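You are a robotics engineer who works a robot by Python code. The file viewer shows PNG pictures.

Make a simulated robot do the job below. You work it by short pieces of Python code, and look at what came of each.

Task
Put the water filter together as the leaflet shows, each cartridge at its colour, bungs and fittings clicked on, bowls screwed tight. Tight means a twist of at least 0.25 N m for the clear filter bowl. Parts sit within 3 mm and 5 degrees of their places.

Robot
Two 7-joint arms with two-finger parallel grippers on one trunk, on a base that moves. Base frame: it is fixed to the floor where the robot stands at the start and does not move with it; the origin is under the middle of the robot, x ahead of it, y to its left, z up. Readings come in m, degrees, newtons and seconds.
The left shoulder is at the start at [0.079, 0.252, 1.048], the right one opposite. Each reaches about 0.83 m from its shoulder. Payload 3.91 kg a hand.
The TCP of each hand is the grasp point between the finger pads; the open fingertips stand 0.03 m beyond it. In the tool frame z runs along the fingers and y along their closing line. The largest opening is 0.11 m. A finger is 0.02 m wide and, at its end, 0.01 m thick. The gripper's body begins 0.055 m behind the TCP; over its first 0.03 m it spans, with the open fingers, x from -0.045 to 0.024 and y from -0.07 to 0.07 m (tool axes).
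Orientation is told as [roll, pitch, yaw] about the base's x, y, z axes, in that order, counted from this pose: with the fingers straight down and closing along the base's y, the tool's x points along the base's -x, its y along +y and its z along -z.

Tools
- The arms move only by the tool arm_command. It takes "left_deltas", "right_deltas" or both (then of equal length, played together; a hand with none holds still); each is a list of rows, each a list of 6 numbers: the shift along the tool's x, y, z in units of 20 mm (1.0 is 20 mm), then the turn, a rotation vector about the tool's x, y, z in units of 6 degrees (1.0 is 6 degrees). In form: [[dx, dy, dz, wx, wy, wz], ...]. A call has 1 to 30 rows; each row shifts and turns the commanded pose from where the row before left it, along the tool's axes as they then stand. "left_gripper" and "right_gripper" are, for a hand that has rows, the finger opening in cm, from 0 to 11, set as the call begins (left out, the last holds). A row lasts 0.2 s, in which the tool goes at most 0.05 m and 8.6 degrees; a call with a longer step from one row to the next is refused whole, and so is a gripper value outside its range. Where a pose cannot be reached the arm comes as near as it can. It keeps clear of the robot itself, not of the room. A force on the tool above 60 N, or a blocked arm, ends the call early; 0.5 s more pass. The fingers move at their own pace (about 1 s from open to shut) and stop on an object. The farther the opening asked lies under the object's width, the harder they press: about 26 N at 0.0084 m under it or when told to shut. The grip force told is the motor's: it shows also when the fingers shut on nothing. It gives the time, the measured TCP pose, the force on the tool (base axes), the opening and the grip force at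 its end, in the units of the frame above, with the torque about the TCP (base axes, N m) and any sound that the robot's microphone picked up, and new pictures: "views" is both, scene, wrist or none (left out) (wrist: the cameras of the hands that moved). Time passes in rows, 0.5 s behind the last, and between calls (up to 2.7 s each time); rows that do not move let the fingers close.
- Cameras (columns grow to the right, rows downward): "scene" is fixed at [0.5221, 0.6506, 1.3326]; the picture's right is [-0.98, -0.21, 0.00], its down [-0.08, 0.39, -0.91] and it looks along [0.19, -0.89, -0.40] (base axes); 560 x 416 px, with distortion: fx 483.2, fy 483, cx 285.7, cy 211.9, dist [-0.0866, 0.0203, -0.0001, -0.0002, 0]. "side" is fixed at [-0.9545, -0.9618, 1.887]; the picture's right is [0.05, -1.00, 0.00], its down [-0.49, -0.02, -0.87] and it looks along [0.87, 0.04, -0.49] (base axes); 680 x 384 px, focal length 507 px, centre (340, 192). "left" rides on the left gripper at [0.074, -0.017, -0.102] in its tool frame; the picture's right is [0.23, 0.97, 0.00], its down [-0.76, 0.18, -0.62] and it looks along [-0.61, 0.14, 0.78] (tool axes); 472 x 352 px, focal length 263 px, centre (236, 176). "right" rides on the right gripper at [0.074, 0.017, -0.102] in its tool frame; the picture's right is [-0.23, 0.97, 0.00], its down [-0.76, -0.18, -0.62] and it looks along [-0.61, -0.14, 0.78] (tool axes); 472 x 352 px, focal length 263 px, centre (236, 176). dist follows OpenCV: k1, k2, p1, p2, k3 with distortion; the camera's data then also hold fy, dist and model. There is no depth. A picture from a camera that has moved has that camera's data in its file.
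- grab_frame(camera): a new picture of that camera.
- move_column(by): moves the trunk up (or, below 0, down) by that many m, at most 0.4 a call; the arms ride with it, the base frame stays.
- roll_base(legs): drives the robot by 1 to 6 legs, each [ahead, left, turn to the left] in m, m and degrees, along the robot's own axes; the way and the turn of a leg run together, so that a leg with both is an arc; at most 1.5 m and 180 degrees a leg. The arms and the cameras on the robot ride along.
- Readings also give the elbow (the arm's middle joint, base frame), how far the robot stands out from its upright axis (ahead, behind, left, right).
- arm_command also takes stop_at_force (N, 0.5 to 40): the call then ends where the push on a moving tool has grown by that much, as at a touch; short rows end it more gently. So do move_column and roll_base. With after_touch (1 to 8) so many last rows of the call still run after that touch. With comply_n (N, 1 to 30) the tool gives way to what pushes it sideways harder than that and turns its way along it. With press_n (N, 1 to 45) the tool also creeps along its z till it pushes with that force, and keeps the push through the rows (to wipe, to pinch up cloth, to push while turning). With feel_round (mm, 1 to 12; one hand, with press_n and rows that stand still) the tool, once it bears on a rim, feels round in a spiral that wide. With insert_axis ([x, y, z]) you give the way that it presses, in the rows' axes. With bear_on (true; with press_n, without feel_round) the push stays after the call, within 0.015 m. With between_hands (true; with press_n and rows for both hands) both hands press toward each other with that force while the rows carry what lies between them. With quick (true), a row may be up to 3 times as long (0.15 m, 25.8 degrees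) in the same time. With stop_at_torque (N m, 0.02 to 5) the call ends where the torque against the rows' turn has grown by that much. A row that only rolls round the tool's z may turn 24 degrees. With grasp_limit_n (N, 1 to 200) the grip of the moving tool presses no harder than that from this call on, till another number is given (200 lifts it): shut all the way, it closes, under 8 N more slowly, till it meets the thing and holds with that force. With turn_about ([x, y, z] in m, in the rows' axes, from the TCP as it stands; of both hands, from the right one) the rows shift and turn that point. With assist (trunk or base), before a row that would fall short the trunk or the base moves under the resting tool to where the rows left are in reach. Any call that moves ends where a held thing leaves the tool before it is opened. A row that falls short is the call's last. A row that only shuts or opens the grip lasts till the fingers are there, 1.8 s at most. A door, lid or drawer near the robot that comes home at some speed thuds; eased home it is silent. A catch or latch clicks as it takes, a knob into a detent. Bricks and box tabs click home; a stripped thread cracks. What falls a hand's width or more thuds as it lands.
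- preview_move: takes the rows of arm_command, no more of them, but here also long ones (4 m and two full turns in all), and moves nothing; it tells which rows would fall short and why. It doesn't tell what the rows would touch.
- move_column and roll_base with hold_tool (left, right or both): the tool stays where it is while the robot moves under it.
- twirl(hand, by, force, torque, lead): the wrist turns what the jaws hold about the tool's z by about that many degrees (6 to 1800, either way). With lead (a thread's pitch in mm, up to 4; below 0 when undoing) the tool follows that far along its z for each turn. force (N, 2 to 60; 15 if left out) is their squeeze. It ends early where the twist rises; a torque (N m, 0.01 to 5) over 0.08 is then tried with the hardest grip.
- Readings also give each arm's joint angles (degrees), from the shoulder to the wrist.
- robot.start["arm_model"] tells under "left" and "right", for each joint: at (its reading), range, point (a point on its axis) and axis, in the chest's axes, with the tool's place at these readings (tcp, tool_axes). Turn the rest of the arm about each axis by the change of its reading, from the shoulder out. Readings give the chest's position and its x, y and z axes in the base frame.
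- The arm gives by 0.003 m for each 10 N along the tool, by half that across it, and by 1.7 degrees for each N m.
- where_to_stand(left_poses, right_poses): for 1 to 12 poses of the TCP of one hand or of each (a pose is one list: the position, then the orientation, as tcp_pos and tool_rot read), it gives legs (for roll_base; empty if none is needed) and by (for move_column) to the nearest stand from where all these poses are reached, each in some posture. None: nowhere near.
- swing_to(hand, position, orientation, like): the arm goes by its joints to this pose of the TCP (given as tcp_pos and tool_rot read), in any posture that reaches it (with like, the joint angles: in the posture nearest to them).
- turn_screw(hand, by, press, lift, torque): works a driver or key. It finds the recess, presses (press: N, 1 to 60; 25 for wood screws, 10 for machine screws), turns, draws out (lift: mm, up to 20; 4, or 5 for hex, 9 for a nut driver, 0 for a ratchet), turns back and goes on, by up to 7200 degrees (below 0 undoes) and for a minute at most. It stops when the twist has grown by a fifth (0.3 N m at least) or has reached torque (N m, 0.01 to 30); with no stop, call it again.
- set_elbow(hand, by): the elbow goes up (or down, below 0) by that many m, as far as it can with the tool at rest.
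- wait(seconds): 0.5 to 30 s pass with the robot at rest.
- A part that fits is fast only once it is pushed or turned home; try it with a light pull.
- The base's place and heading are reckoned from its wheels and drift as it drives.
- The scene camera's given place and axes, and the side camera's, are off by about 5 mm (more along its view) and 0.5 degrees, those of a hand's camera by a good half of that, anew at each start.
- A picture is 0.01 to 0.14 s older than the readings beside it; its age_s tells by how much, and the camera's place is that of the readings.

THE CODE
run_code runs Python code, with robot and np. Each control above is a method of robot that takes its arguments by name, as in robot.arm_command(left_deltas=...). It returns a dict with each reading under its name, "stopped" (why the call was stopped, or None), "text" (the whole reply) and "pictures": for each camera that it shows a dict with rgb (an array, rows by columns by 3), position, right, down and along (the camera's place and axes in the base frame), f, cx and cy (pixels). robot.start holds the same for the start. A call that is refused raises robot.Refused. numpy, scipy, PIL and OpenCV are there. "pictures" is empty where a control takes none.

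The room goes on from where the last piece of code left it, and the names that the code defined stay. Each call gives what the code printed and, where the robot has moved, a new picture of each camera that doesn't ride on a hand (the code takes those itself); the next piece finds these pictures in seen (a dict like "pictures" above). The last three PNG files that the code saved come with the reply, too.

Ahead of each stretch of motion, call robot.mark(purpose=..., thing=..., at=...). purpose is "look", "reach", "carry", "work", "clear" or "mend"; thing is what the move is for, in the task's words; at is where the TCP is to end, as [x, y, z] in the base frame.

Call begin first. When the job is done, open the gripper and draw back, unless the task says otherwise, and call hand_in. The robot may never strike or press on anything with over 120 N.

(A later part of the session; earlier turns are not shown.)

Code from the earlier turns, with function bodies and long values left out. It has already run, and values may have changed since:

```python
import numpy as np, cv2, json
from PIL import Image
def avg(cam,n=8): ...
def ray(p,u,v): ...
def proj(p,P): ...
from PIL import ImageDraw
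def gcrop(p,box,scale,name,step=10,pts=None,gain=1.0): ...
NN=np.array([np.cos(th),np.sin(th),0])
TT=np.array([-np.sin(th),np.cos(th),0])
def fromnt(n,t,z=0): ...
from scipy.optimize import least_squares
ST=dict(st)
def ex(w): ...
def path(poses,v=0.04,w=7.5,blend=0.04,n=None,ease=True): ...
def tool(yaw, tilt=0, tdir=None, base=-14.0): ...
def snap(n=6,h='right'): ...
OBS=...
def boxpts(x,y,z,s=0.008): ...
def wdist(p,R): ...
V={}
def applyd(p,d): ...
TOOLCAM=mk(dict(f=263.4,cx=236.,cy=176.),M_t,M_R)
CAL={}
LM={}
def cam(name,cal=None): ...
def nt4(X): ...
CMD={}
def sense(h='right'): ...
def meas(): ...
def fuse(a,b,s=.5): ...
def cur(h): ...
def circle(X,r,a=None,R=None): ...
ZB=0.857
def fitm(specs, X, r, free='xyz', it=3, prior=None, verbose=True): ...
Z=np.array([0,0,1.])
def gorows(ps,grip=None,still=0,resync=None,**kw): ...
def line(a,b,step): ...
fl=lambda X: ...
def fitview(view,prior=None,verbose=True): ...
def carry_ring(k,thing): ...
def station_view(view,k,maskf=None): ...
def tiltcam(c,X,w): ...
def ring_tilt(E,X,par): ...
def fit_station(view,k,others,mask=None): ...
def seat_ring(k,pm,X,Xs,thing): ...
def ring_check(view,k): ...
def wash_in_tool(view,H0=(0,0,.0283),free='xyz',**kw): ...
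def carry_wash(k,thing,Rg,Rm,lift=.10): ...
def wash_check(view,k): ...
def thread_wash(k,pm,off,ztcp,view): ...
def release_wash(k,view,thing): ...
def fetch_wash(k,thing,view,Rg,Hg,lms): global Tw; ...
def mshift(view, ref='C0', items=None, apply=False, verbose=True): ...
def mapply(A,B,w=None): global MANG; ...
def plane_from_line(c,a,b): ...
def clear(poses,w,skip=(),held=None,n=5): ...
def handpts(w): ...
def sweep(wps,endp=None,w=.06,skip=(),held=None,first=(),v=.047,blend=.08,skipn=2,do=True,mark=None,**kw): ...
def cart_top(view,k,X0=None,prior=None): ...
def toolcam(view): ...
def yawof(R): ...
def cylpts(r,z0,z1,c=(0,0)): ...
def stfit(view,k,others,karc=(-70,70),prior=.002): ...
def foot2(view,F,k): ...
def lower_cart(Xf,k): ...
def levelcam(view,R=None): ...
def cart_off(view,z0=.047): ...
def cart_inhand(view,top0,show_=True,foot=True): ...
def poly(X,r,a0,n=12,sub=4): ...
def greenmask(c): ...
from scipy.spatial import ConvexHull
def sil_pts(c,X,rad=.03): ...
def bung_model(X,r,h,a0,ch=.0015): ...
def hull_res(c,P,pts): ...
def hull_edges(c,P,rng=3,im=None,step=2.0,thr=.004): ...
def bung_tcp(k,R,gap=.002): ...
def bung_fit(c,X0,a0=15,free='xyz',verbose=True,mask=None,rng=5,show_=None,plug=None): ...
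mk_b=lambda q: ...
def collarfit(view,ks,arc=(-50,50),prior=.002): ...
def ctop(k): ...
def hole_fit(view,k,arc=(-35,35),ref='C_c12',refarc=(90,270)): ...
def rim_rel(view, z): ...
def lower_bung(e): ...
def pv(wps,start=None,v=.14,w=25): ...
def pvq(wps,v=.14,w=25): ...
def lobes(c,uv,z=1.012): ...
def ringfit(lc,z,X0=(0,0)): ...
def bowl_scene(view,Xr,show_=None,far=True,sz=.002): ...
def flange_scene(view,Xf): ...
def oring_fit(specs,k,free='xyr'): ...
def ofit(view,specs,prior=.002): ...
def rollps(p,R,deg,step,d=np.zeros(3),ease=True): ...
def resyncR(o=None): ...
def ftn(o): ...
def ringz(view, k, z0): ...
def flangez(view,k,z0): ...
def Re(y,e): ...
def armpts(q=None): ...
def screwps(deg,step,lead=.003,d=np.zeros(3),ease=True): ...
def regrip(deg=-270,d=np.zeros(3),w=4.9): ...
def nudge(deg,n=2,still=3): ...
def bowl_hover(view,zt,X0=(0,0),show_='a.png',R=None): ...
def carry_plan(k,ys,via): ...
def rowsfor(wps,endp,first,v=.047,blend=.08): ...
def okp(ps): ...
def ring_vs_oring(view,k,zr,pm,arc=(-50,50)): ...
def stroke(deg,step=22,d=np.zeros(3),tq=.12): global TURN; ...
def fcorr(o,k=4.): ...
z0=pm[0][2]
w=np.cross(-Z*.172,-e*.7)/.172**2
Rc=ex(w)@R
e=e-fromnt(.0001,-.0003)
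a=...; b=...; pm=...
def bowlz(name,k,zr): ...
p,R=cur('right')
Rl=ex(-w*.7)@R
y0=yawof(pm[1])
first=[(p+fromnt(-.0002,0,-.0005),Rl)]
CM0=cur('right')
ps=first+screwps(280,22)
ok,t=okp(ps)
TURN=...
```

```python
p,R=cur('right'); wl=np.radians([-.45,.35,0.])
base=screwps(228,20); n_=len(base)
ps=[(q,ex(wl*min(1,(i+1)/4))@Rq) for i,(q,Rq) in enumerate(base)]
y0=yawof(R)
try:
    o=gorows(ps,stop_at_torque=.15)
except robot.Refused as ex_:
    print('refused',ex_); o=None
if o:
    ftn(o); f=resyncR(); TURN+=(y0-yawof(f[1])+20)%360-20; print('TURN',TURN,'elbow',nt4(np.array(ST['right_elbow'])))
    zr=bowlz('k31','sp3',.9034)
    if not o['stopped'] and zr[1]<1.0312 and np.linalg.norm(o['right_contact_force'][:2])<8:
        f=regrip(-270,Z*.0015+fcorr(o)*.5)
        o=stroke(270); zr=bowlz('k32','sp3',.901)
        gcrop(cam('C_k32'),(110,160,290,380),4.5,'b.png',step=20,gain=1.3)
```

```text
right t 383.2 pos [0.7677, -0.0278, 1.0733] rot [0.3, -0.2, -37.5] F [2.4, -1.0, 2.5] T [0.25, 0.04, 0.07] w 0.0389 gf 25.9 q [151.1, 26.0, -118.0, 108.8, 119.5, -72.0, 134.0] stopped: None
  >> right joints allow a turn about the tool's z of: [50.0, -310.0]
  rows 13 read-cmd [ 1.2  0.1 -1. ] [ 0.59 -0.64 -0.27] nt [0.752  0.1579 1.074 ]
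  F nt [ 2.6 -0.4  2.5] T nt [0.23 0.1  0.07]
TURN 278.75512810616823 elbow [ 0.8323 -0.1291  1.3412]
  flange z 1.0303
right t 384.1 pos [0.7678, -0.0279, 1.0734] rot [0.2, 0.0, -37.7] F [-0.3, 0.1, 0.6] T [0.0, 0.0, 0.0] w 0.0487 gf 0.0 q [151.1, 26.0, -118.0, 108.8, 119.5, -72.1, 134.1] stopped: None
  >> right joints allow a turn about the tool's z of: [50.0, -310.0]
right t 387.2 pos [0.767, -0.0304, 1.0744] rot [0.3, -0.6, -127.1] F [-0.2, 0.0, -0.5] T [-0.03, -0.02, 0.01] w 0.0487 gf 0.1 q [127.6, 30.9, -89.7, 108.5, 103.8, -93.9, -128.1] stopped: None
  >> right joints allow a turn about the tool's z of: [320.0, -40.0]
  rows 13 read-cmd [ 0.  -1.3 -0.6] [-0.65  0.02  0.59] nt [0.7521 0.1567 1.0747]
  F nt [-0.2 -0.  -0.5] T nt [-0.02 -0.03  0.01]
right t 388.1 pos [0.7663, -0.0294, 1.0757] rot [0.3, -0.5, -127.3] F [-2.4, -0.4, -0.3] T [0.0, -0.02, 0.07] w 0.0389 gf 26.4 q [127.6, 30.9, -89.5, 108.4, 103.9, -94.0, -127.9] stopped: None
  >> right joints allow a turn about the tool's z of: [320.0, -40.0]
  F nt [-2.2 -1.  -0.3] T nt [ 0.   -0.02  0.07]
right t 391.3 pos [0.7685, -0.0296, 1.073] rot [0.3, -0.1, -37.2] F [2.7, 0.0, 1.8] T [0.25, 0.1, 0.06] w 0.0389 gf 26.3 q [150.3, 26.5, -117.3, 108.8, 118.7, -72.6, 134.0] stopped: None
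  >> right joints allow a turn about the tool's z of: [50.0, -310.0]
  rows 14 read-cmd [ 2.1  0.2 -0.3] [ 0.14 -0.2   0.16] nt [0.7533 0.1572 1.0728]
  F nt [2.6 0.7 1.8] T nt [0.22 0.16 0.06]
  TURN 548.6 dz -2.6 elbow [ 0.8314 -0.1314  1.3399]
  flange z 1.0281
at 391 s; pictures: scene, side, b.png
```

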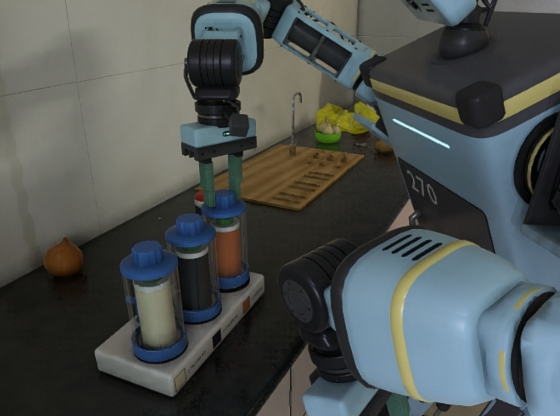

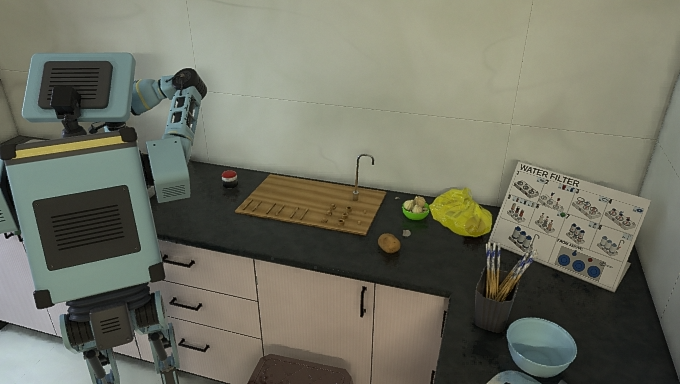

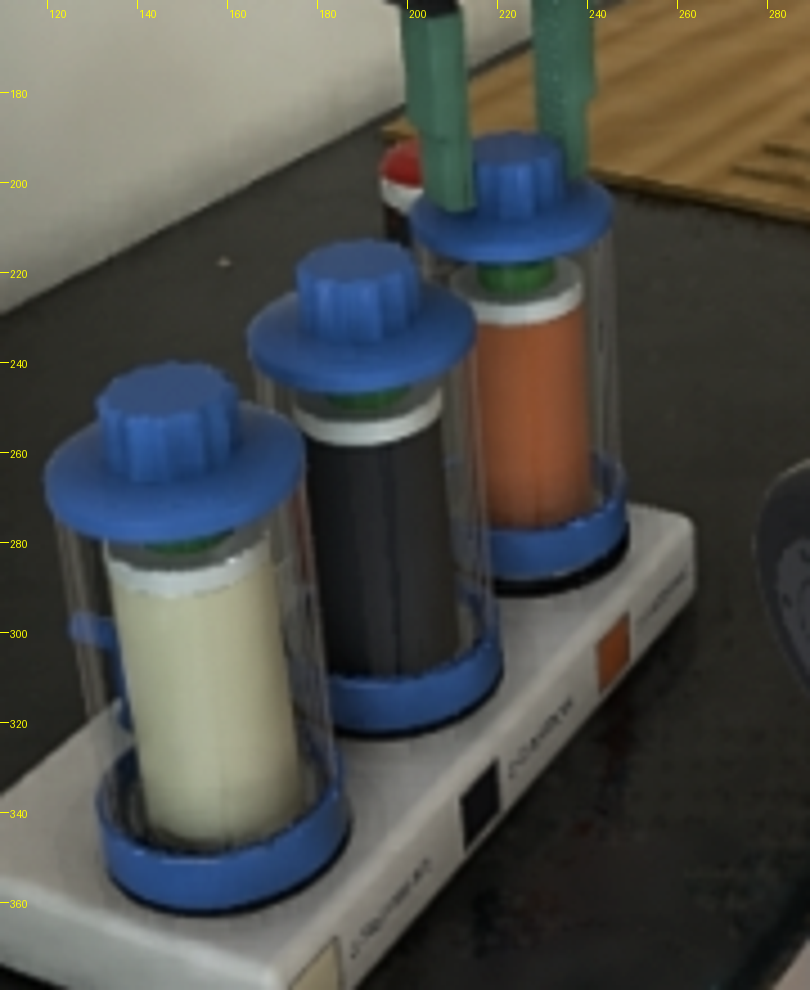

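```python
f=regrip(-270,Z*.001)
o=stroke(270); zr=bowlz('k33','sp3',.8985)
if not o['stopped'] and abs(zr[1]-1.0258)<.0006:
    f=regrip(-270,Z*.001)
    fast=1050-TURN
    p,R=cur('right'); y0=yawof(R)
    angs=np.cumsum([11]+[ (fast-11-12-6)/10]*10+[12,6]+[3.3]*17)
    ps=[(p-Z*.003*a/360,R@ex(np.array([0,0,np.radians(a)]))) for a in angs]
    o=gorows(ps,stop_at_torque=.15); ftn(o); f=resyncR(); TURN+=(y0-yawof(f[1]))%360; print('TURN',TURN)
    zr=bowlz('k34','sp3',.896)
    if o['stopped'] and TURN>1060:
        o=nudge(float(np.clip((.42-o['right_torque'][2])/.3,0.5,2.6)),n=3,still=2)
    gcrop(cam('C_k34'),(90,160,290,400),4,'b.png',step=20,gain=1.3)
```

```text
right t 391.9 pos [0.7676, -0.0288, 1.0718] rot [-0.4, 0.0, -37.2] F [0.0, -0.3, 1.2] T [0.01, 0.0, 0.03] w 0.0485 gf 0.1 q [150.1, 26.2, -117.3, 108.5, 119.1, -72.9, 133.9] stopped: None
  >> right joints allow a turn about the tool's z of: [50.0, -310.0]
right t 395.0 pos [0.7676, -0.0299, 1.0721] rot [0.5, -0.3, -126.9] F [0.6, 0.4, 0.0] T [-0.01, -0.03, 0.02] w 0.0485 gf 0.1 q [128.0, 31.0, -89.0, 108.8, 103.8, -94.4, -127.9] stopped: None
  >> right joints allow a turn about the tool's z of: [320.0, -40.0]
  rows 13 read-cmd [ 0.2 -2.  -0.5] [-0.54 -0.25  0.21] nt [0.752  0.1559 1.0724]
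  F nt [0.5 0.5 0. ] T nt [-0.   -0.03  0.02]
right t 395.5 pos [0.7672, -0.0295, 1.072] rot [0.5, -0.3, -127.2] F [-0.8, 1.5, 0.5] T [0.01, 0.07, 0.03] w 0.0389 gf 26.0 q [128.0, 31.0, -88.9, 108.8, 103.8, -94.3, -127.5] stopped: None
  >> right joints allow a turn about the tool's z of: [320.0, -40.0]
  F nt [-1.1  1.3  0.5] T nt [-0.01  0.07  0.03]
right t 398.7 pos [0.7688, -0.0292, 1.0715] rot [0.3, -0.1, -37.4] F [3.1, -0.7, 0.1] T [0.3, -0.25, 0.03] w 0.0389 gf 26.2 q [150.2, 26.7, -116.7, 109.0, 118.3, -73.0, 134.6] stopped: None
  >> right joints allow a turn about the tool's z of: [50.0, -310.0]
  rows 14 read-cmd [1.8 1.1 0.6] [ 0.21 -0.23 -0.17] nt [0.753  0.1576 1.0709]
  F nt [3.2 0.1 0.1] T nt [ 0.35 -0.17  0.03]
  TURN 818.8 dz -1.7 elbow [ 0.8346 -0.1307  1.3348]
  flange z 1.0259
right t 399.5 pos [0.7676, -0.0285, 1.0706] rot [-0.5, -0.3, -37.6] F [-0.4, -0.6, -0.5] T [0.0, -0.02, -0.02] w 0.049 gf 0.0 q [150.1, 26.4, -116.6, 108.6, 118.9, -73.6, 134.4] stopped: None
  >> right joints allow a turn about the tool's z of: [50.0, -310.0]
right t 402.6 pos [0.7681, -0.0278, 1.0716] rot [0.4, -0.4, -127.0] F [-0.3, -0.4, -0.2] T [0.04, 0.02, 0.0] w 0.049 gf 0.0 q [127.7, 30.9, -88.0, 108.5, 103.7, -95.1, -127.9] stopped: None
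  >> right joints allow a turn about the tool's z of: [320.0, -40.0]
  rows 13 read-cmd [ 0.3 -0.1  0.8] [-0.51 -0.09  0.52] nt [0.7521 0.1578 1.0719]
  F nt [-0.2 -0.5 -0.2] T nt [0.03 0.03 0.  ]
right t 403.5 pos [0.7679, -0.0292, 1.0716] rot [0.3, -0.3, -127.4] F [-0.4, 1.1, -1.2] T [0.0, -0.01, 0.01] w 0.0386 gf 26.2 q [127.9, 30.9, -88.9, 108.5, 103.8, -94.3, -127.6] stopped: None
  >> right joints allow a turn about the tool's z of: [320.0, -40.0]
  F nt [-0.7  1.  -1.2] T nt [ 0.   -0.01  0.01]
right t 408.9 pos [0.7697, -0.0281, 1.0698] rot [0.2, 0.0, -32.5] F [-0.2, 0.5, 0.0] T [-0.03, -0.03, -0.31] w 0.0386 gf 25.8 q [149.9, 27.1, -115.5, 109.1, 117.9, -73.8, 130.1] stopped: stopped in row 25 (right hand): the torque grew by the amount asked; the commanded pose is now the measured one
  >> right joints allow a turn about the tool's z of: [60.0, -310.0]
  >> stopped in row 25 (right hand): the torque grew by the amount asked; the commanded pose is now the measured one
  rows 30 read-cmd [1.6 0.1 0.8] [ 0.15 -0.16 22.25] nt [0.7536 0.1579 1.0701]
  F nt [-0.3  0.4  0. ] T nt [-0.02 -0.04 -0.31]
TURN 1083.8453646628877
  flange z 1.0237
nudge 2.4333333333333336 yaw -19.1 J7 130.8 F [0.5, 1.2, 0.3] T [-0.01, -0.03, 0.44] w 0.0386 ['left_mean force: [0.09, 0.11, -0.1]', 'right_mean force: [0.25, 0.54, 0.24]']
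at 410 s; pictures: scene, side, b.png
```

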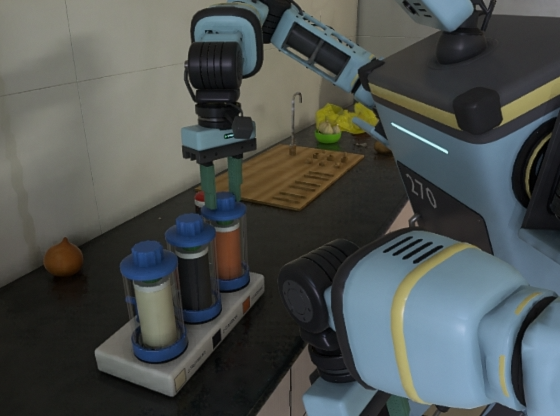

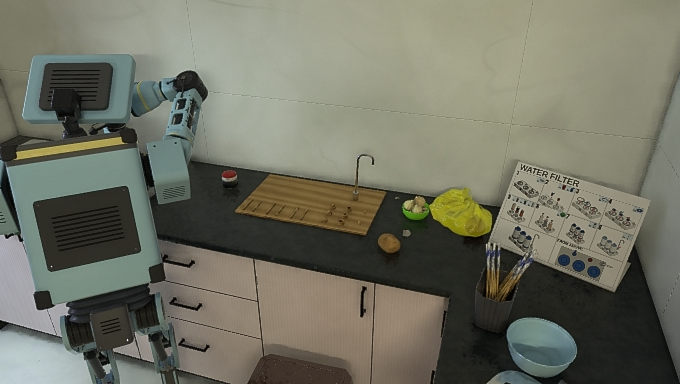

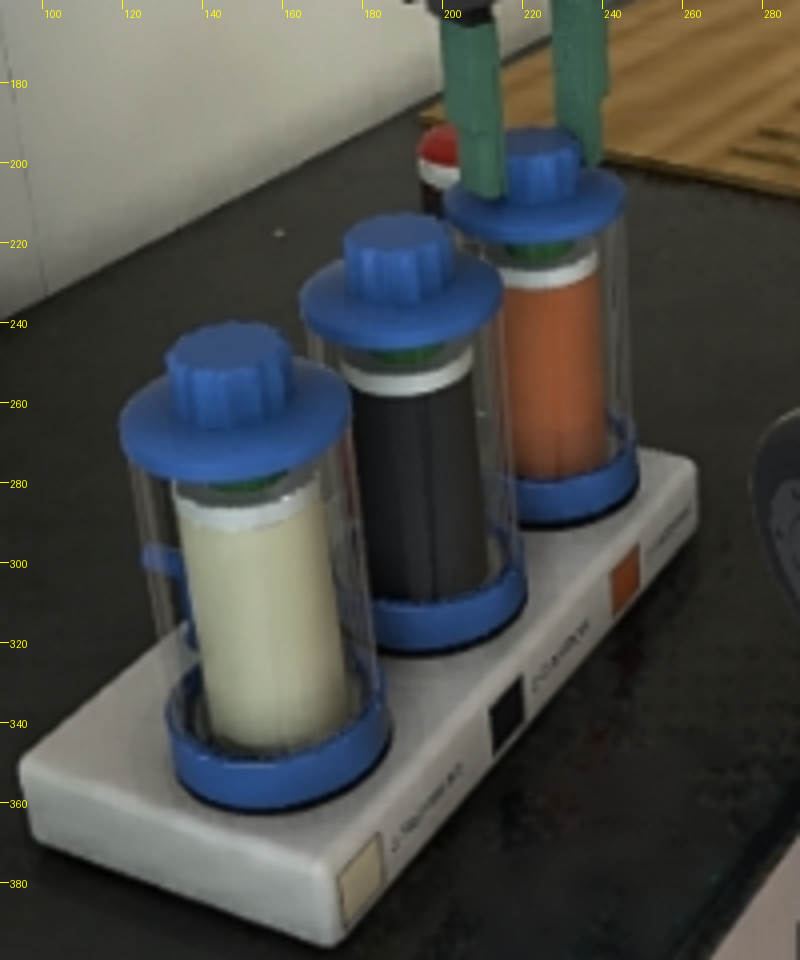

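```python
V['S_t']=avg('side',24); V['C_t']=avg('scene',12)
gcrop(cam('S_t'),(480,200,650,300),7,'a.png',step=20,gain=1.3)
cands=[]
for v in V:
    if v.startswith(('C','S','L')): continue
    c=cam(v); out=[]
    for k in('tapfl','taptop','taptip'):
        d=LM[k]-c['position']
        q=proj(c,LM[k])[0]
        out.append(bool(d@c['along']>.03 and 5<q[0]<467 and 5<q[1]<245-q[0]*.1))
    if out[0] or (out[1] and out[2]): cands.append((round(float(np.linalg.norm(LM['tapfl']-c['position'])),3),v,out))
print(sorted(cands)[:25])
gcrop(cam('S_t'),(335,140,395,210),12,'b.png',gain=1.3)
gcrop(cam('C_t'),(270,80,320,165),10,'c.png',gain=1.5)
```

```text
[(0.186, 'a3', [True, False, False]), (0.187, 'a4', [True, False, False]), (0.22, 'b13', [True, False, False]), (0.233, 'a2', [True, False, False]), (0.247, 'w14', [True, False, False]), (0.248, 'k27', [True, False, False]), (0.268, 'k26', [True, False, False]), (0.278, 'c2', [True, False, False]), (0.312, 'c1', [True, False, False]), (0.341, 'c9', [True, False, False]), (0.366, 'a1', [True, False, False])]
at 410 s; pictures: a.png, b.png, c.png
```

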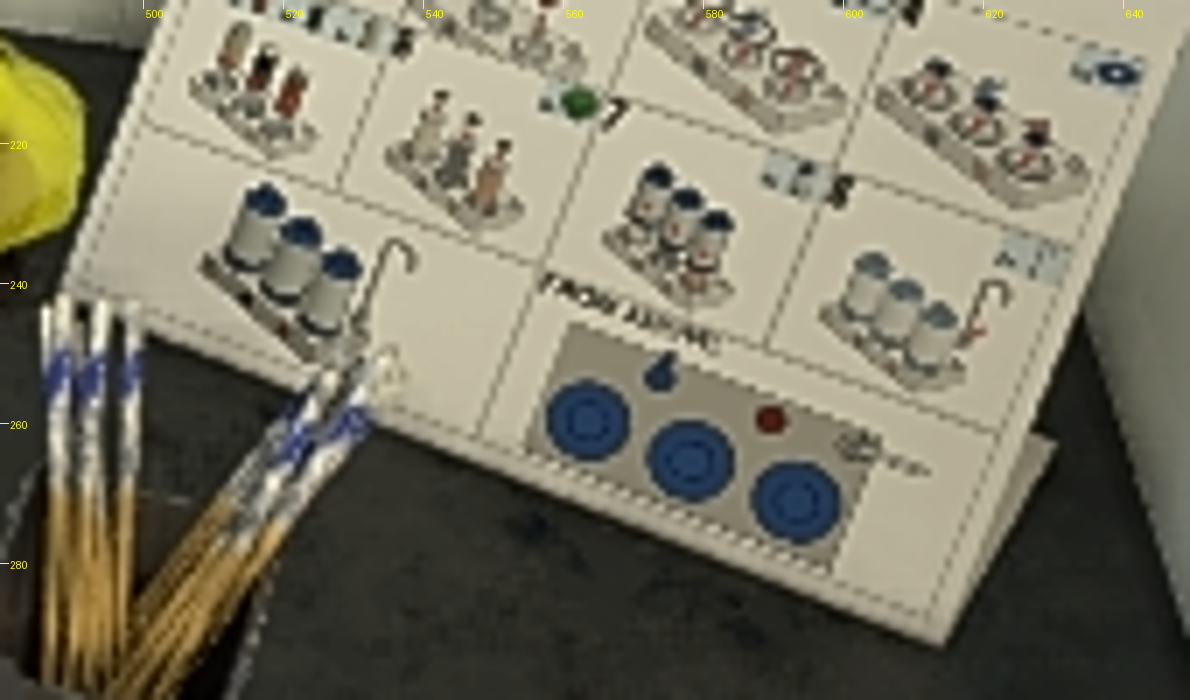

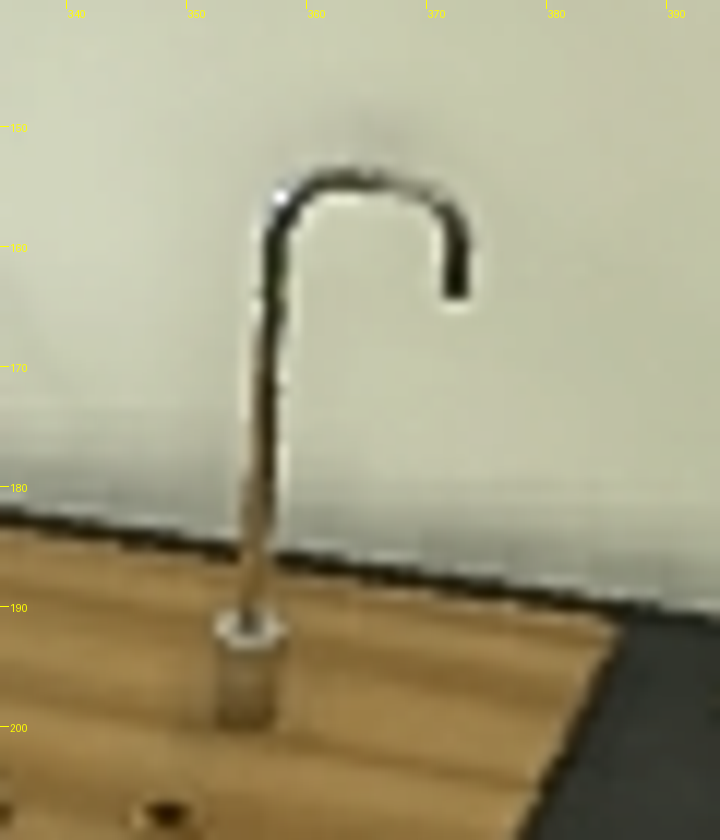

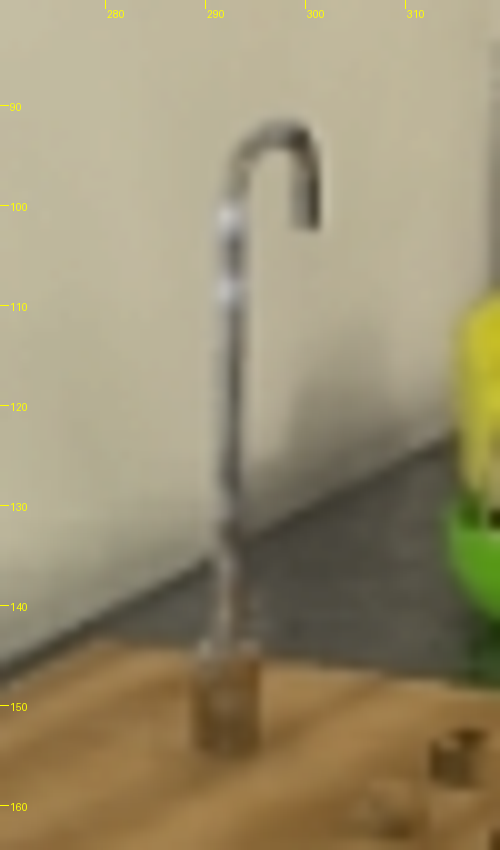

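```python
def tapline(foot,psi=0,W=.066,H=.203,rho=.02,drop=.034,n=8):
    # foot: centre of the foot's underside; psi: spout direction, degrees counter-clockwise from -t
    u=ex(Z*np.radians(psi))@(-TT); P=[foot+Z*z for z in np.linspace(.035,H-rho,14)]
    a=np.linspace(0,np.pi/2,n)[1:]
    P+=[foot+Z*(H-rho+rho*np.sin(x))+u*rho*(1-np.cos(x)) for x in a]
    P+=[foot+Z*H+u*s for s in np.linspace(rho,W-rho,5)[1:]]
    P+=[foot+Z*(H-rho+rho*np.cos(x))+u*(W-rho+rho*np.sin(x)) for x in a]
    P+=[foot+Z*z+u*W for z in np.linspace(H-rho,H-drop,4)[1:]]
    return np.array(P)
foot0=np.r_[LM['tapfl'][:2],ZB]
# true poses of the two close hand views, from the third bowl's ring
for v in('k26','k27'): fitview(v,prior=(V[v]['tcp']+(fromnt(-.0009,.0004,-.0037) if v=='k26' else 0),.001),verbose=False)
L=tapline(foot0)
gcrop(cam('k26'),(0,0,200,120),6,'a.png',pts=np.vstack([proj(cam('k26'),L),proj(cam('k26'),circle(LM['tapfl'],.0114,np.arange(0,360,20)))]),gain=1.3,step=20)
gcrop(cam('S_t'),(335,140,395,210),12,'b.png',gain=1.3,pts=proj(cam('S_t'),L))
gcrop(cam('C_t'),(270,80,320,165),10,'c.png',gain=1.5,pts=proj(cam('C_t'),L))
```

```text
at 410 s; pictures: a.png, b.png, c.png
```

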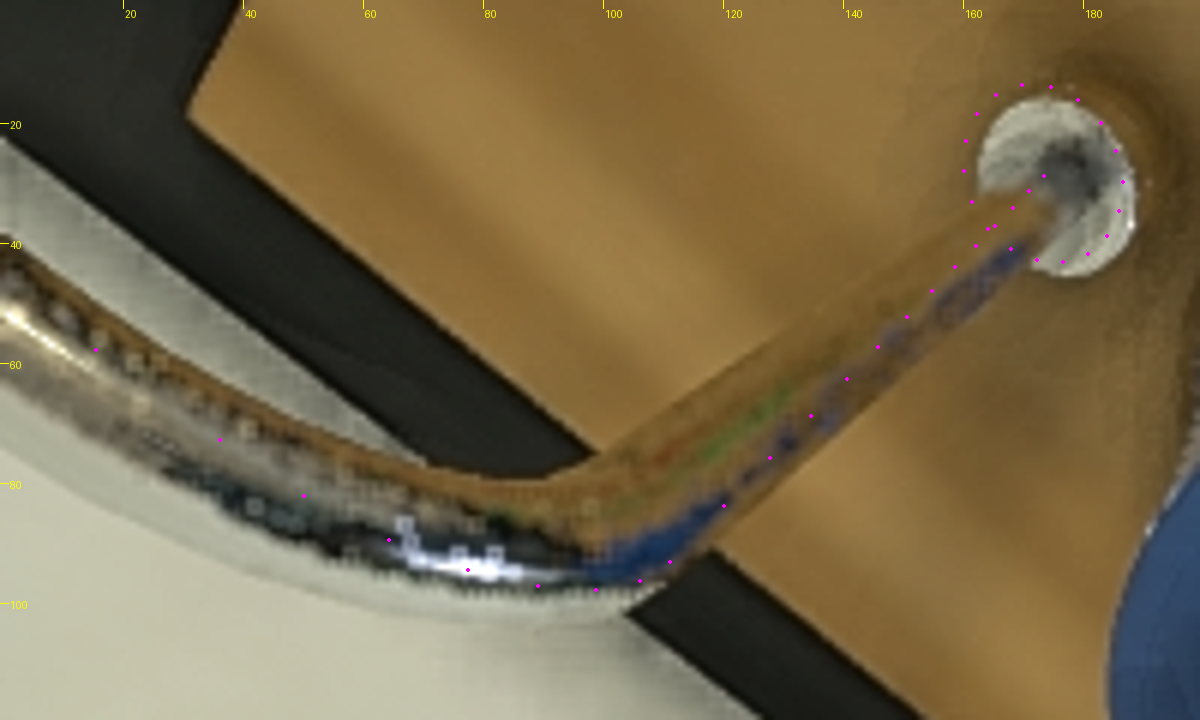

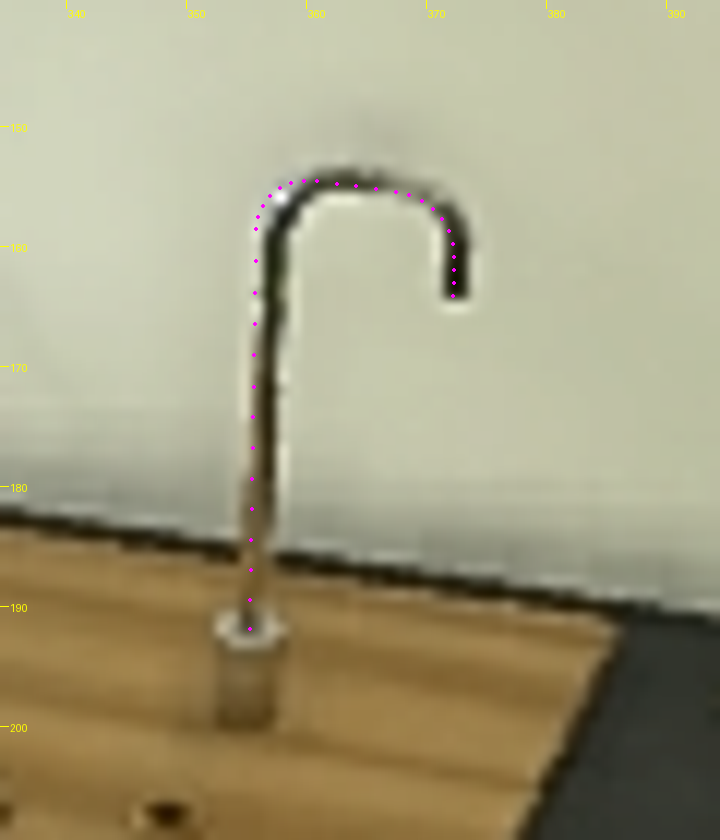

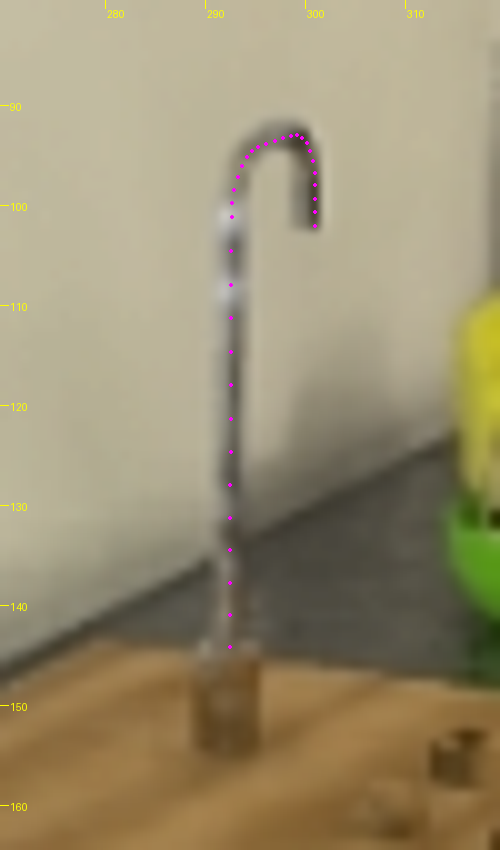

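```python
def tapmodel(x,n=24):
    # x: flange centre(3), lean about n and t (rad), psi(deg), W,H,rho,drop,r
    Rl=ex(x[3]*NN+x[4]*TT); L=tapline(-Z*.035,x[5],x[6],x[7],x[8],x[9],n=n)
    L=np.vstack([a+(b-a)*s for a,b in zip(L,L[1:]) for s in(0,.25,.5,.75)]+[L[-1]])
    return x[:3]+L@Rl.T,Rl
def raydist(c,uv,L):
    out=[]
    for u,v in uv:
        o_,d=ray(c,u,v); d=d/np.linalg.norm(d); A=L-o_; A=A-np.outer(A@d,d); a=A[:-1]; e=A[1:]-a
        s=np.clip(-(a*e).sum(1)/np.maximum((e*e).sum(1),1e-14),0,1); out.append(np.linalg.norm(a+s[:,None]*e,axis=1).min())
    return np.array(out)
c26=cam('k26'); cS=cam('S_t'); cC=cam('C_t')
sil=[(163,31.3),(150,39.5),(130,53.5),(110,67.5),(100,74.6),(171.3,43.5),(160,53.5),(140,71),(120,88.7),(111,96.3),(90,78.8),(80,78.8),(70,76.6),(50,69),(25,55.7),(2,39.8),(103,101.5),(80,103),(60,98.5),(40,91),(20,81),(2,69.5)]
cenS=[(355.5,188),(356.0,180),(356.5,172),(357.0,164),(358.3,157),(361,154.8),(364,154.4),(368,155),(371.3,157.3),(372.4,160)]
cenC=[(292.4,138),(292.5,125),(292.6,112),(292.9,99),(294.3,94.7),(297.5,92.7),(299.8,95),(300.1,99)]
Xfl,r_,Efl=fitm([(c26,dict(rng=4,arc=(-130,130),pol=-1))],LM['tapfl']+fromnt(0,.001),.0114,free='xy')
def f(x):
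    L,Rl=tapmodel(x,10); dc=x[11:14]
    return np.r_[(raydist(c26,sil,L+dc)-x[10])/.0003,raydist(cS,cenS,L)/.0012,raydist(cC,cenC,L)/.0008,(proj(cS,L[-1])[0]-[372.4,164.2])/.3,(proj(cC,L[-1])[0]-[300.1,102.2])/.3,
       (x[:3]+dc-Xfl)/.0004,(x[:3]-LM['tapfl'])/.001,dc/.0015]
x0=np.r_[LM['tapfl'],.035,0,0,.06,.203,.022,.034,.0047,0,0,0]
o_=least_squares(f,x0,x_scale=[.001]*3+[.01,.01,1]+[.001]*8,loss='soft_l1'); xt=o_.x
print(nt4(xt[:3]),'lean deg',np.degrees(xt[3:5]).round(2),'psi',xt[5].round(2),'W,H,rho,drop,r',xt[6:11].round(4),'dc',(nt4(xt[11:14])*1000).round(1),np.median(np.abs(o_.fun)).round(2))
L,Rl=tapmodel(xt,6); print('axis',nt4(Rl@Z),'tip',nt4(L[-1]),'top',L[:,2].max())
gcrop(c26,(0,0,200,120),6,'a.png',pts=np.vstack([proj(c26,L+xt[11:14]),sil]),gain=1.3,step=20)
gcrop(cS,(335,140,395,210),12,'b.png',gain=1.3,pts=proj(cS,L[::3]))
gcrop(cC,(270,80,320,165),10,'c.png',gain=1.5,pts=proj(cC,L[::3]))
```

```text
fit [ 1.0402 -0.6894  0.8922] r 0.0114 [(44, 0.13)]
[ 1.0409 -0.6915  0.8928] lean deg [2.38 0.72] psi 0.97 W,H,rho,drop,r [0.0608 0.2046 0.0243 0.0348 0.0046] dc [-0.8  1.9 -0.7] 0.44
axis [ 0.0125 -0.0415  0.9991] tip [ 1.0436 -0.7578  1.025 ] top 1.061227845621363
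at 410 s; pictures: a.png, b.png, c.png
```

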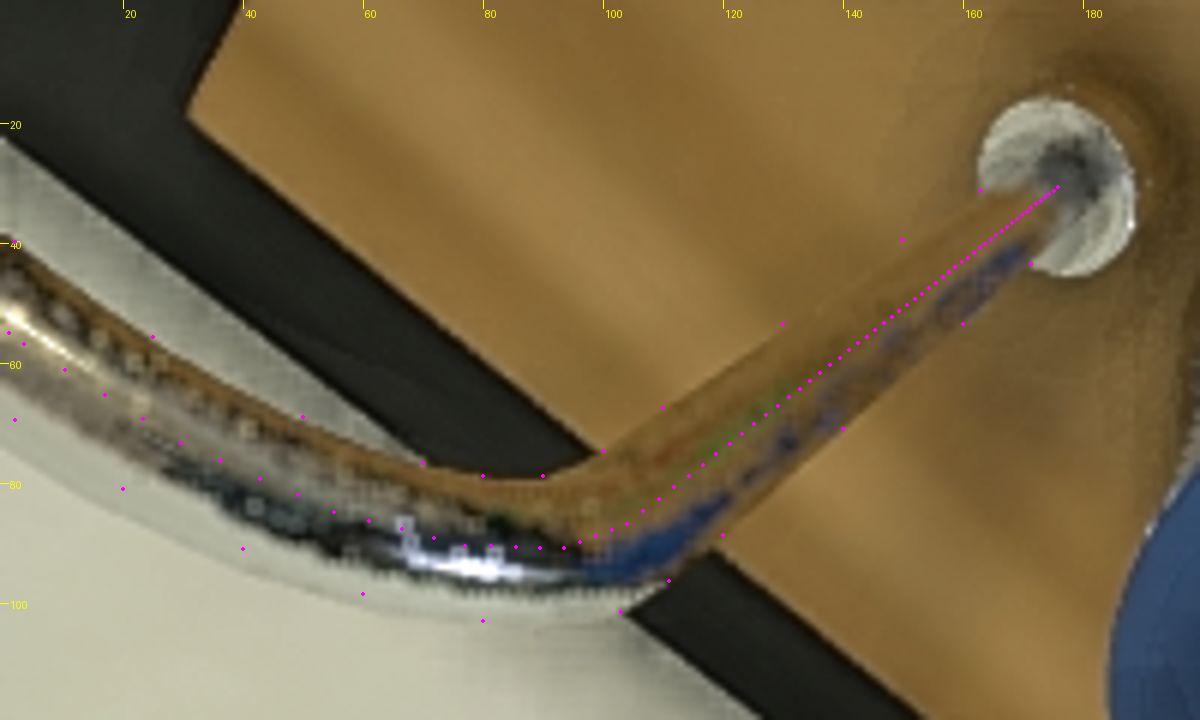

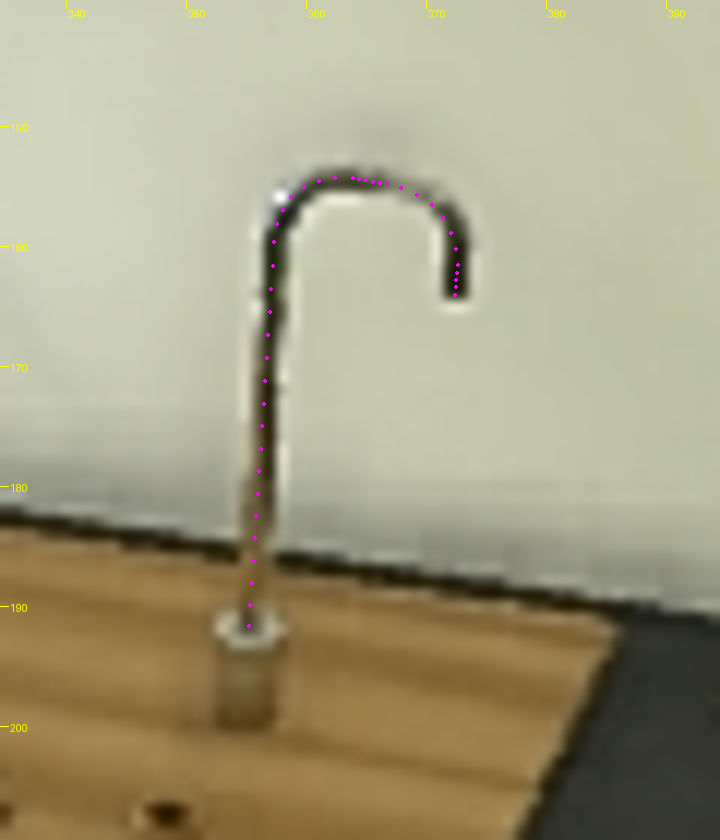

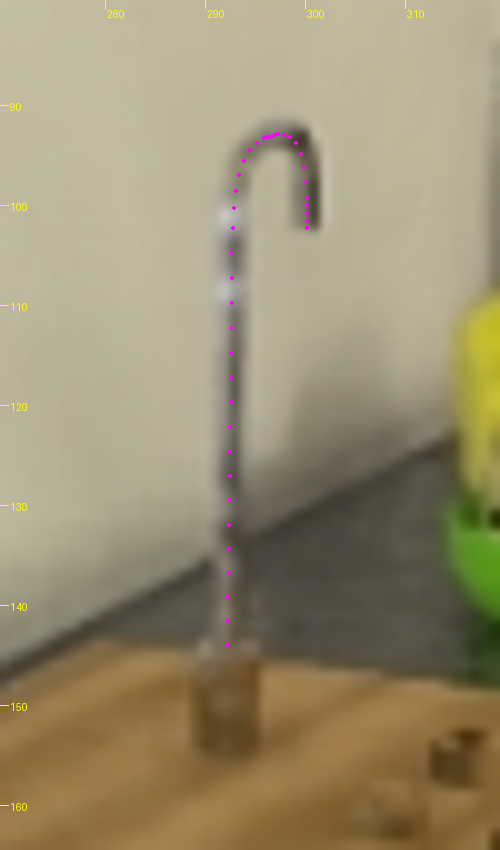

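```python
ims=[]
for v in('a3','a2','w14','c2'):
    c=cam(v); Xf,r_,E=fitm([(c,dict(rng=3,arc=(-110,110),pol=-1))],xt[:3],.0114,free='xy',verbose=False)
    q=proj(c,Xf-Z*.017)[0].astype(int); s=int(263*.034/np.linalg.norm(Xf-c['position']))+6
    box=(q[0]-s,q[1]-s,q[0]+s,q[1]+s); sc=560/(2*s)
    im=Image.fromarray(np.clip(c['rgb']*1.5,0,255).astype(np.uint8)).crop(box).resize((560,560),Image.BICUBIC); d=ImageDraw.Draw(im)
    for ax,col in((Z,(255,0,255)),(Rl@Z,(0,255,255))):
        for P in proj(c,circle(Xf-ax*.0355,.0114,np.arange(0,360,20))):
            X_=(P[0]+.5-box[0])*sc;Y_=(P[1]+.5-box[1])*sc; d.ellipse([X_-1.5,Y_-1.5,X_+1.5,Y_+1.5],fill=col)
    d.text((4,4),v,fill=(255,255,0)); ims.append(im)
M=Image.new('RGB',(1120,1120))
for i,im in enumerate(ims): M.paste(im,(560*(i%2),560*(i//2)))
M.save('a.png')
# simulated views at the place, tap upright 6 mm over the stub
tc0=applyd(TOOLCAM,CAL['R'])
def simcam(p,R):
    c=dict(tc0); c['position']=p+R@tc0['position']
    for k in('right','down','along'): c[k]=R@tc0[k]
    return c
def hullpoly(c,P):
    Q=proj(c,P); return [tuple(x) for x in Q[ConvexHull(Q).vertices]*2]
M=Image.new('RGB',(1320,880)); i=0
for yaw,tilt,zc in[(120,-20,.158),(135,-17,.158),(105,-24,.158),(120,-17,.158),(150,-20,.158),(135,-20,.15)]:
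    ft=np.r_[LM['greyspot'][:2],.891+.023]; R=tool(yaw+2.5,tilt); p=ft+Z*zc-R[:,2]*.017; c=simcam(p,R)
    im=Image.new('RGB',(944,704),(40,40,40)); d=ImageDraw.Draw(im)
    d.polygon(hullpoly(c,circle(LM['greyspot'],.0133)),fill=(110,110,110))
    d.polygon(hullpoly(c,np.vstack([circle(LM['greyspot'],.0055),circle(LM['greyspot']+Z*.017,.0055)])),fill=(200,200,0))
    d.polygon(hullpoly(c,np.vstack([circle(np.r_[LM['sp3'][:2],z],.0385) for z in(.896,1.03)])),fill=(0,0,160))
    d.polygon(hullpoly(c,np.vstack([circle(ft,.0114),circle(ft+Z*.035,.0114)])),fill=(230,230,230))
    Lq=tapline(ft,3.5,.0608,.2046,.0243,.0348)
    for a,b in zip(Lq,Lq[1:]):
        pts=np.vstack([x+.0046*np.array([[1,0,0],[-1,0,0],[0,1,0],[0,-1,0],[0,0,1],[0,0,-1],[.7,.7,0],[-.7,.7,0],[.7,-.7,0],[-.7,-.7,0]]) for x in(a,b)])
        if ((pts-c['position'])@c['along']).min()>.01: d.polygon(hullpoly(c,pts),fill=(200,120,60))
    for s in(1,-1):
        for y1,z0,z1 in((.01,.01,.031),(.017,-.04,.012)):
            d.polygon(hullpoly(c,p+boxpts((-.01,.01),sorted((s*.0046,s*(.0046+y1))),(z0,z1),.005)@R.T),outline=(0,255,0))
    d.text((270,10),f'{yaw} {tilt} {zc}',fill=(255,255,0))
    M.paste(im.crop((260,0,700,440)),(440*(i%3),440*(i//3))); i+=1
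    Rp=tool(yaw,tilt); G=xt[:3]+Rl@Z*(zc-.035); print(yaw,tilt,'pick wdist',wdist(G-Rp[:,2]*.017,Rp).round(4),'foot px',proj(c,ft).round(0))
M.save('b.png')
```

```text
120 -20 pick wdist 0.6242 foot px [[250. 118.]]
135 -17 pick wdist 0.6323 foot px [[249. 110.]]
105 -24 pick wdist 0.6202 foot px [[252. 128.]]
120 -17 pick wdist 0.6343 foot px [[249. 110.]]
150 -20 pick wdist 0.6246 foot px [[250. 118.]]
135 -20 pick wdist 0.6208 foot px [[250. 119.]]
at 410 s; pictures: a.png, b.png
```

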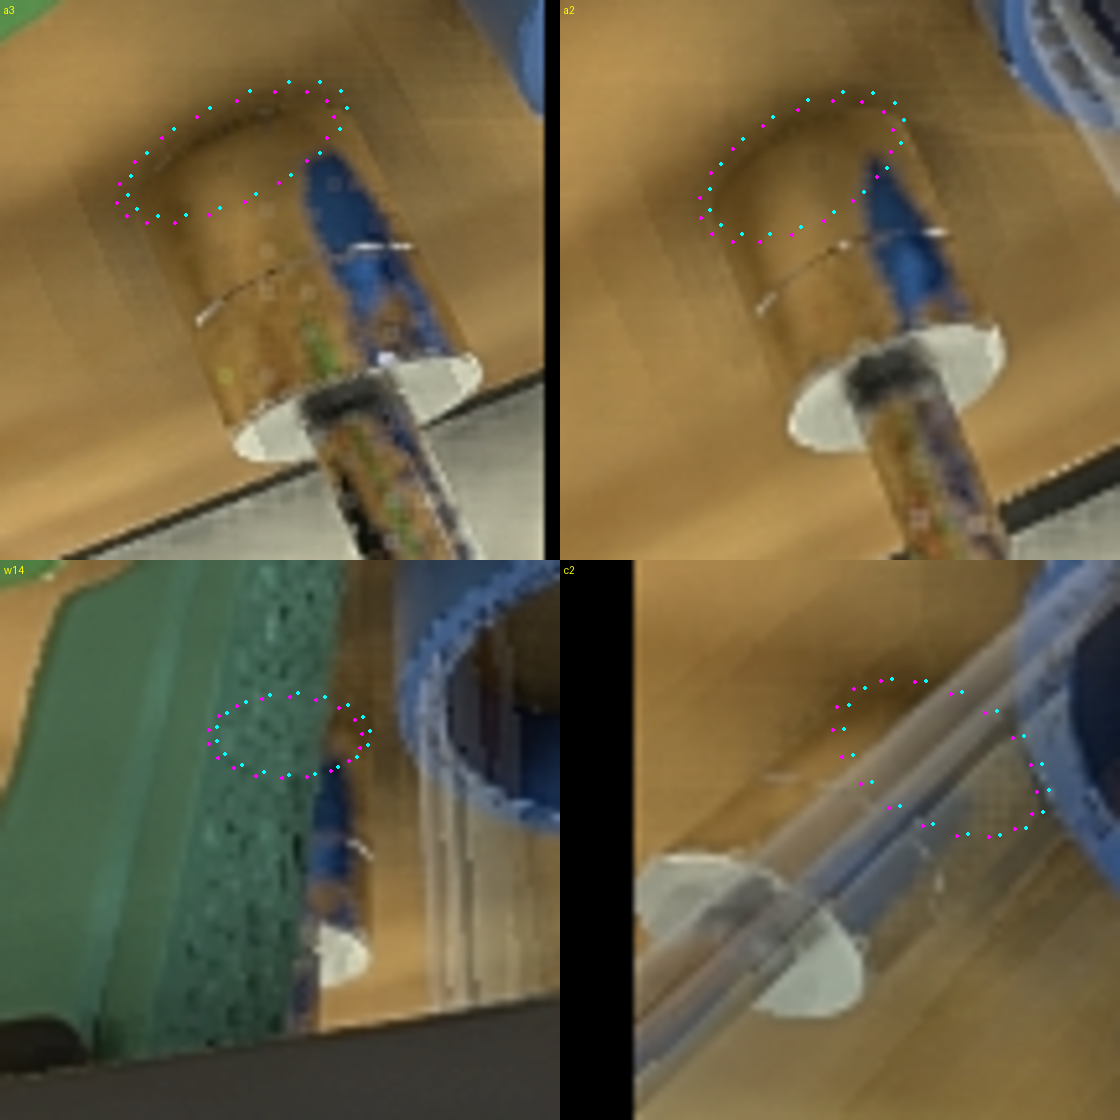

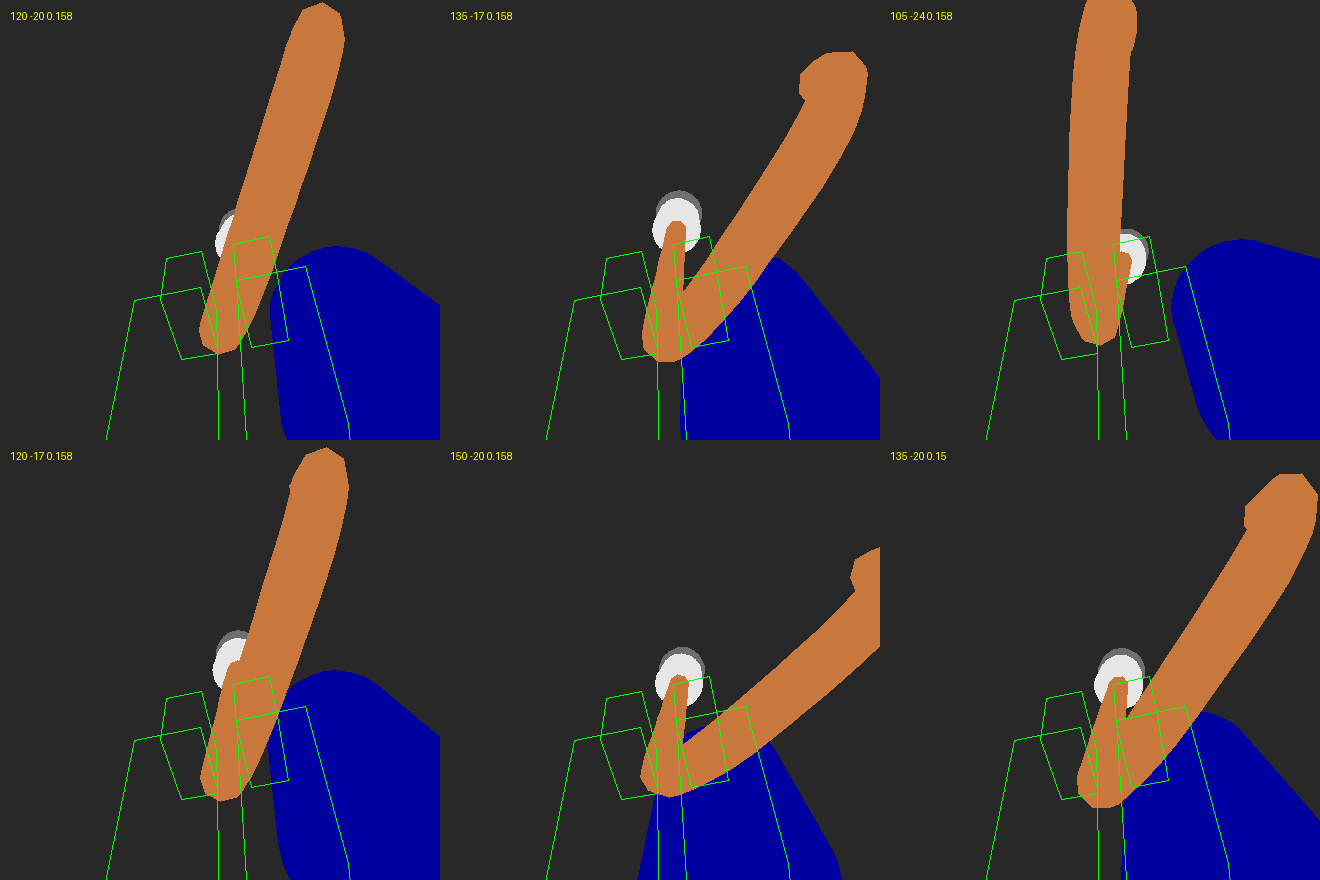

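```python
ZC=.153
AX=Rl@Z; FT=xt[:3]-AX*.0345; G=FT+AX*ZC
OBS['k3']=(*nt4(LM['sp3'])[:2],.039,1.036); OBS['k3k']=(*nt4(LM['sp3'])[:2],.021,1.053)
def tap_plan(yaw,tilt):
    Rp=Rl@tool(yaw,tilt); pg=G-Rp[:,2]*.017+Rp[:,0]*.0014
    al=fromnt(-np.cos(np.radians(yaw)),-np.sin(np.radians(yaw)))
    pre=(pg-al*.028+Z*.018,Rp)
    p,R=cur('right'); y0=yawof(R)
    first=[(p+Z*.012,R)]
    wps=[(p+Z*.045,tool(y0+5)),(fromnt(0.89,-0.12,1.12),tool(y0+(yaw-y0)*.42,tilt*.3)),(fromnt(0.975,-0.60,1.09),tool(y0+(yaw-y0)*.9,tilt*.9)),(pre[0]-al*.008+Z*.008,Rp)]
    return Rp,pg,pre,first,wps
def lineclear(poses,w,L,r=.0046):
    hp=handpts(w); res={}
    for p,R in poses:
        for k,pts in hp.items():
            W=p+pts@R.T; res[k]=min(res.get(k,9),np.linalg.norm(W[:,None]-L[None],axis=2).min()-r)
    return {k:round(float(v),4) for k,v in res.items()}
Lt=tapmodel(xt,6)[0][::2]
for yaw,tilt in[(135,-20),(135,-21),(132,-20),(128,-20)]:
    Rp,pg,pre,first,wps=tap_plan(yaw,tilt)
    ps=rowsfor(wps,pre,first,v=.049,blend=.05)
    ok,t=okp(ps)
    R2=tool(yaw+2.5,tilt); fp=np.r_[LM['greyspot'][:2],.914]; pp=fp+Z*ZC-R2[:,2]*.017
    ps2=path([cur('right')]+wps+[pre,(pg,Rp)],v=.1,w=15,ease=False)+[(pg+AX*.022,Rp)]+path([(pg+AX*.022,Rp),(fromnt(.99,-.60,1.10),R2),(fromnt(.92,-.1,1.11),R2),(pp+Z*.02,R2),(pp-Z*.025,R2)],v=.1,w=15,ease=False)
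    ok2,t2=okp(ps2)
    print(yaw,tilt,'wdist',wdist(pg,Rp).round(4),len(ps),ok,'' if ok else t[28:150],'|',len(ps2),ok2,'' if ok2 else t2[28:170])
    print('   ',lineclear(line(pre,(pg,Rp),.005),.03,Lt),clear([(pp-Z*dz,R2) for dz in(0,.012,.024)],.03,skip=('tap','tap2','tap3')))
```

```text
135 -20 wdist 0.6303 25 False  row 12, 13, 14, 15, 16, 17, 18, 19, 20, 21, 22, 23 (row 12: joint 1, 6 at its end (1 is at the shoulder); short by 0.041  | 22 False  row 5, 6, 7, 8, 9, 10, 11, 12, 13, 14, 15, 16, 17, 18 (row 5: joint 1, 6 at its end (1 is at the shoulder); short by 0.003 m and 0.0 degrees;
    {'finger': 0.0079, 'body': 0.0249, 'cam': 0.0623, 'wrist': 0.0899} [(('finger', 'k3'), 0.0181), (('finger', 'k3k'), 0.0291), (('body', 'k3k'), 0.0406), (('finger', 'c3'), 0.043), (('finger', 'c3b'), 0.0482)]
135 -21 wdist 0.6268 25 False  row 12, 13, 14, 15, 16, 17, 18, 19, 20, 21, 22, 23 (row 12: joint 1, 6 at its end (1 is at the shoulder); short by 0.042  | 22 False  row 5, 6, 7, 8, 9, 10, 11, 12, 13, 14, 15, 16, 17, 18 (row 5: joint 1, 6 at its end (1 is at the shoulder); short by 0.004 m and 0.0 degrees;
    {'finger': 0.0083, 'body': 0.0254, 'cam': 0.0626, 'wrist': 0.0905} [(('finger', 'k3'), 0.018), (('finger', 'k3k'), 0.0287), (('body', 'k3k'), 0.0393), (('finger', 'c3'), 0.0432), (('finger', 'c3b'), 0.0483)]
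132 -20 wdist 0.6303 25 False  row 12, 13, 14, 15, 16, 17, 18, 19, 20, 21, 22, 23 (row 12: joint 1, 6 at its end (1 is at the shoulder); short by 0.044  | 22 False  row 5, 6, 7, 8, 9, 10, 11, 12, 13, 14, 15, 16, 17, 18 (row 5: joint 1, 6 at its end (1 is at the shoulder); short by 0.003 m and 0.0 degrees;
    {'finger': 0.0082, 'body': 0.0251, 'cam': 0.0623, 'wrist': 0.0901} [(('finger', 'k3'), 0.0166), (('finger', 'k3k'), 0.0276), (('body', 'k3k'), 0.0406), (('finger', 'c3'), 0.0419), (('finger', 'c3b'), 0.047)]
128 -20 wdist 0.6307 25 False  row 12, 13, 14, 15, 16, 17, 18, 19, 20, 21, 22, 23 (row 12: joint 1, 6 at its end (1 is at the shoulder); short by 0.048  | 22 False  row 5, 6, 7, 8, 9, 10, 11, 12, 13, 14, 15, 16, 17, 18 (row 5: joint 1, 6 at its end (1 is at the shoulder); short by 0.008 m and 1.0 degrees;
    {'finger': 0.0087, 'body': 0.0253, 'cam': 0.0624, 'wrist': 0.0904} [(('finger', 'k3'), 0.0148), (('finger', 'k3k'), 0.0256), (('finger', 'c3'), 0.0404), (('body', 'k3k'), 0.0406), (('finger', 'c3b'), 0.0453)]
at 410 s; pictures: scene, side
```

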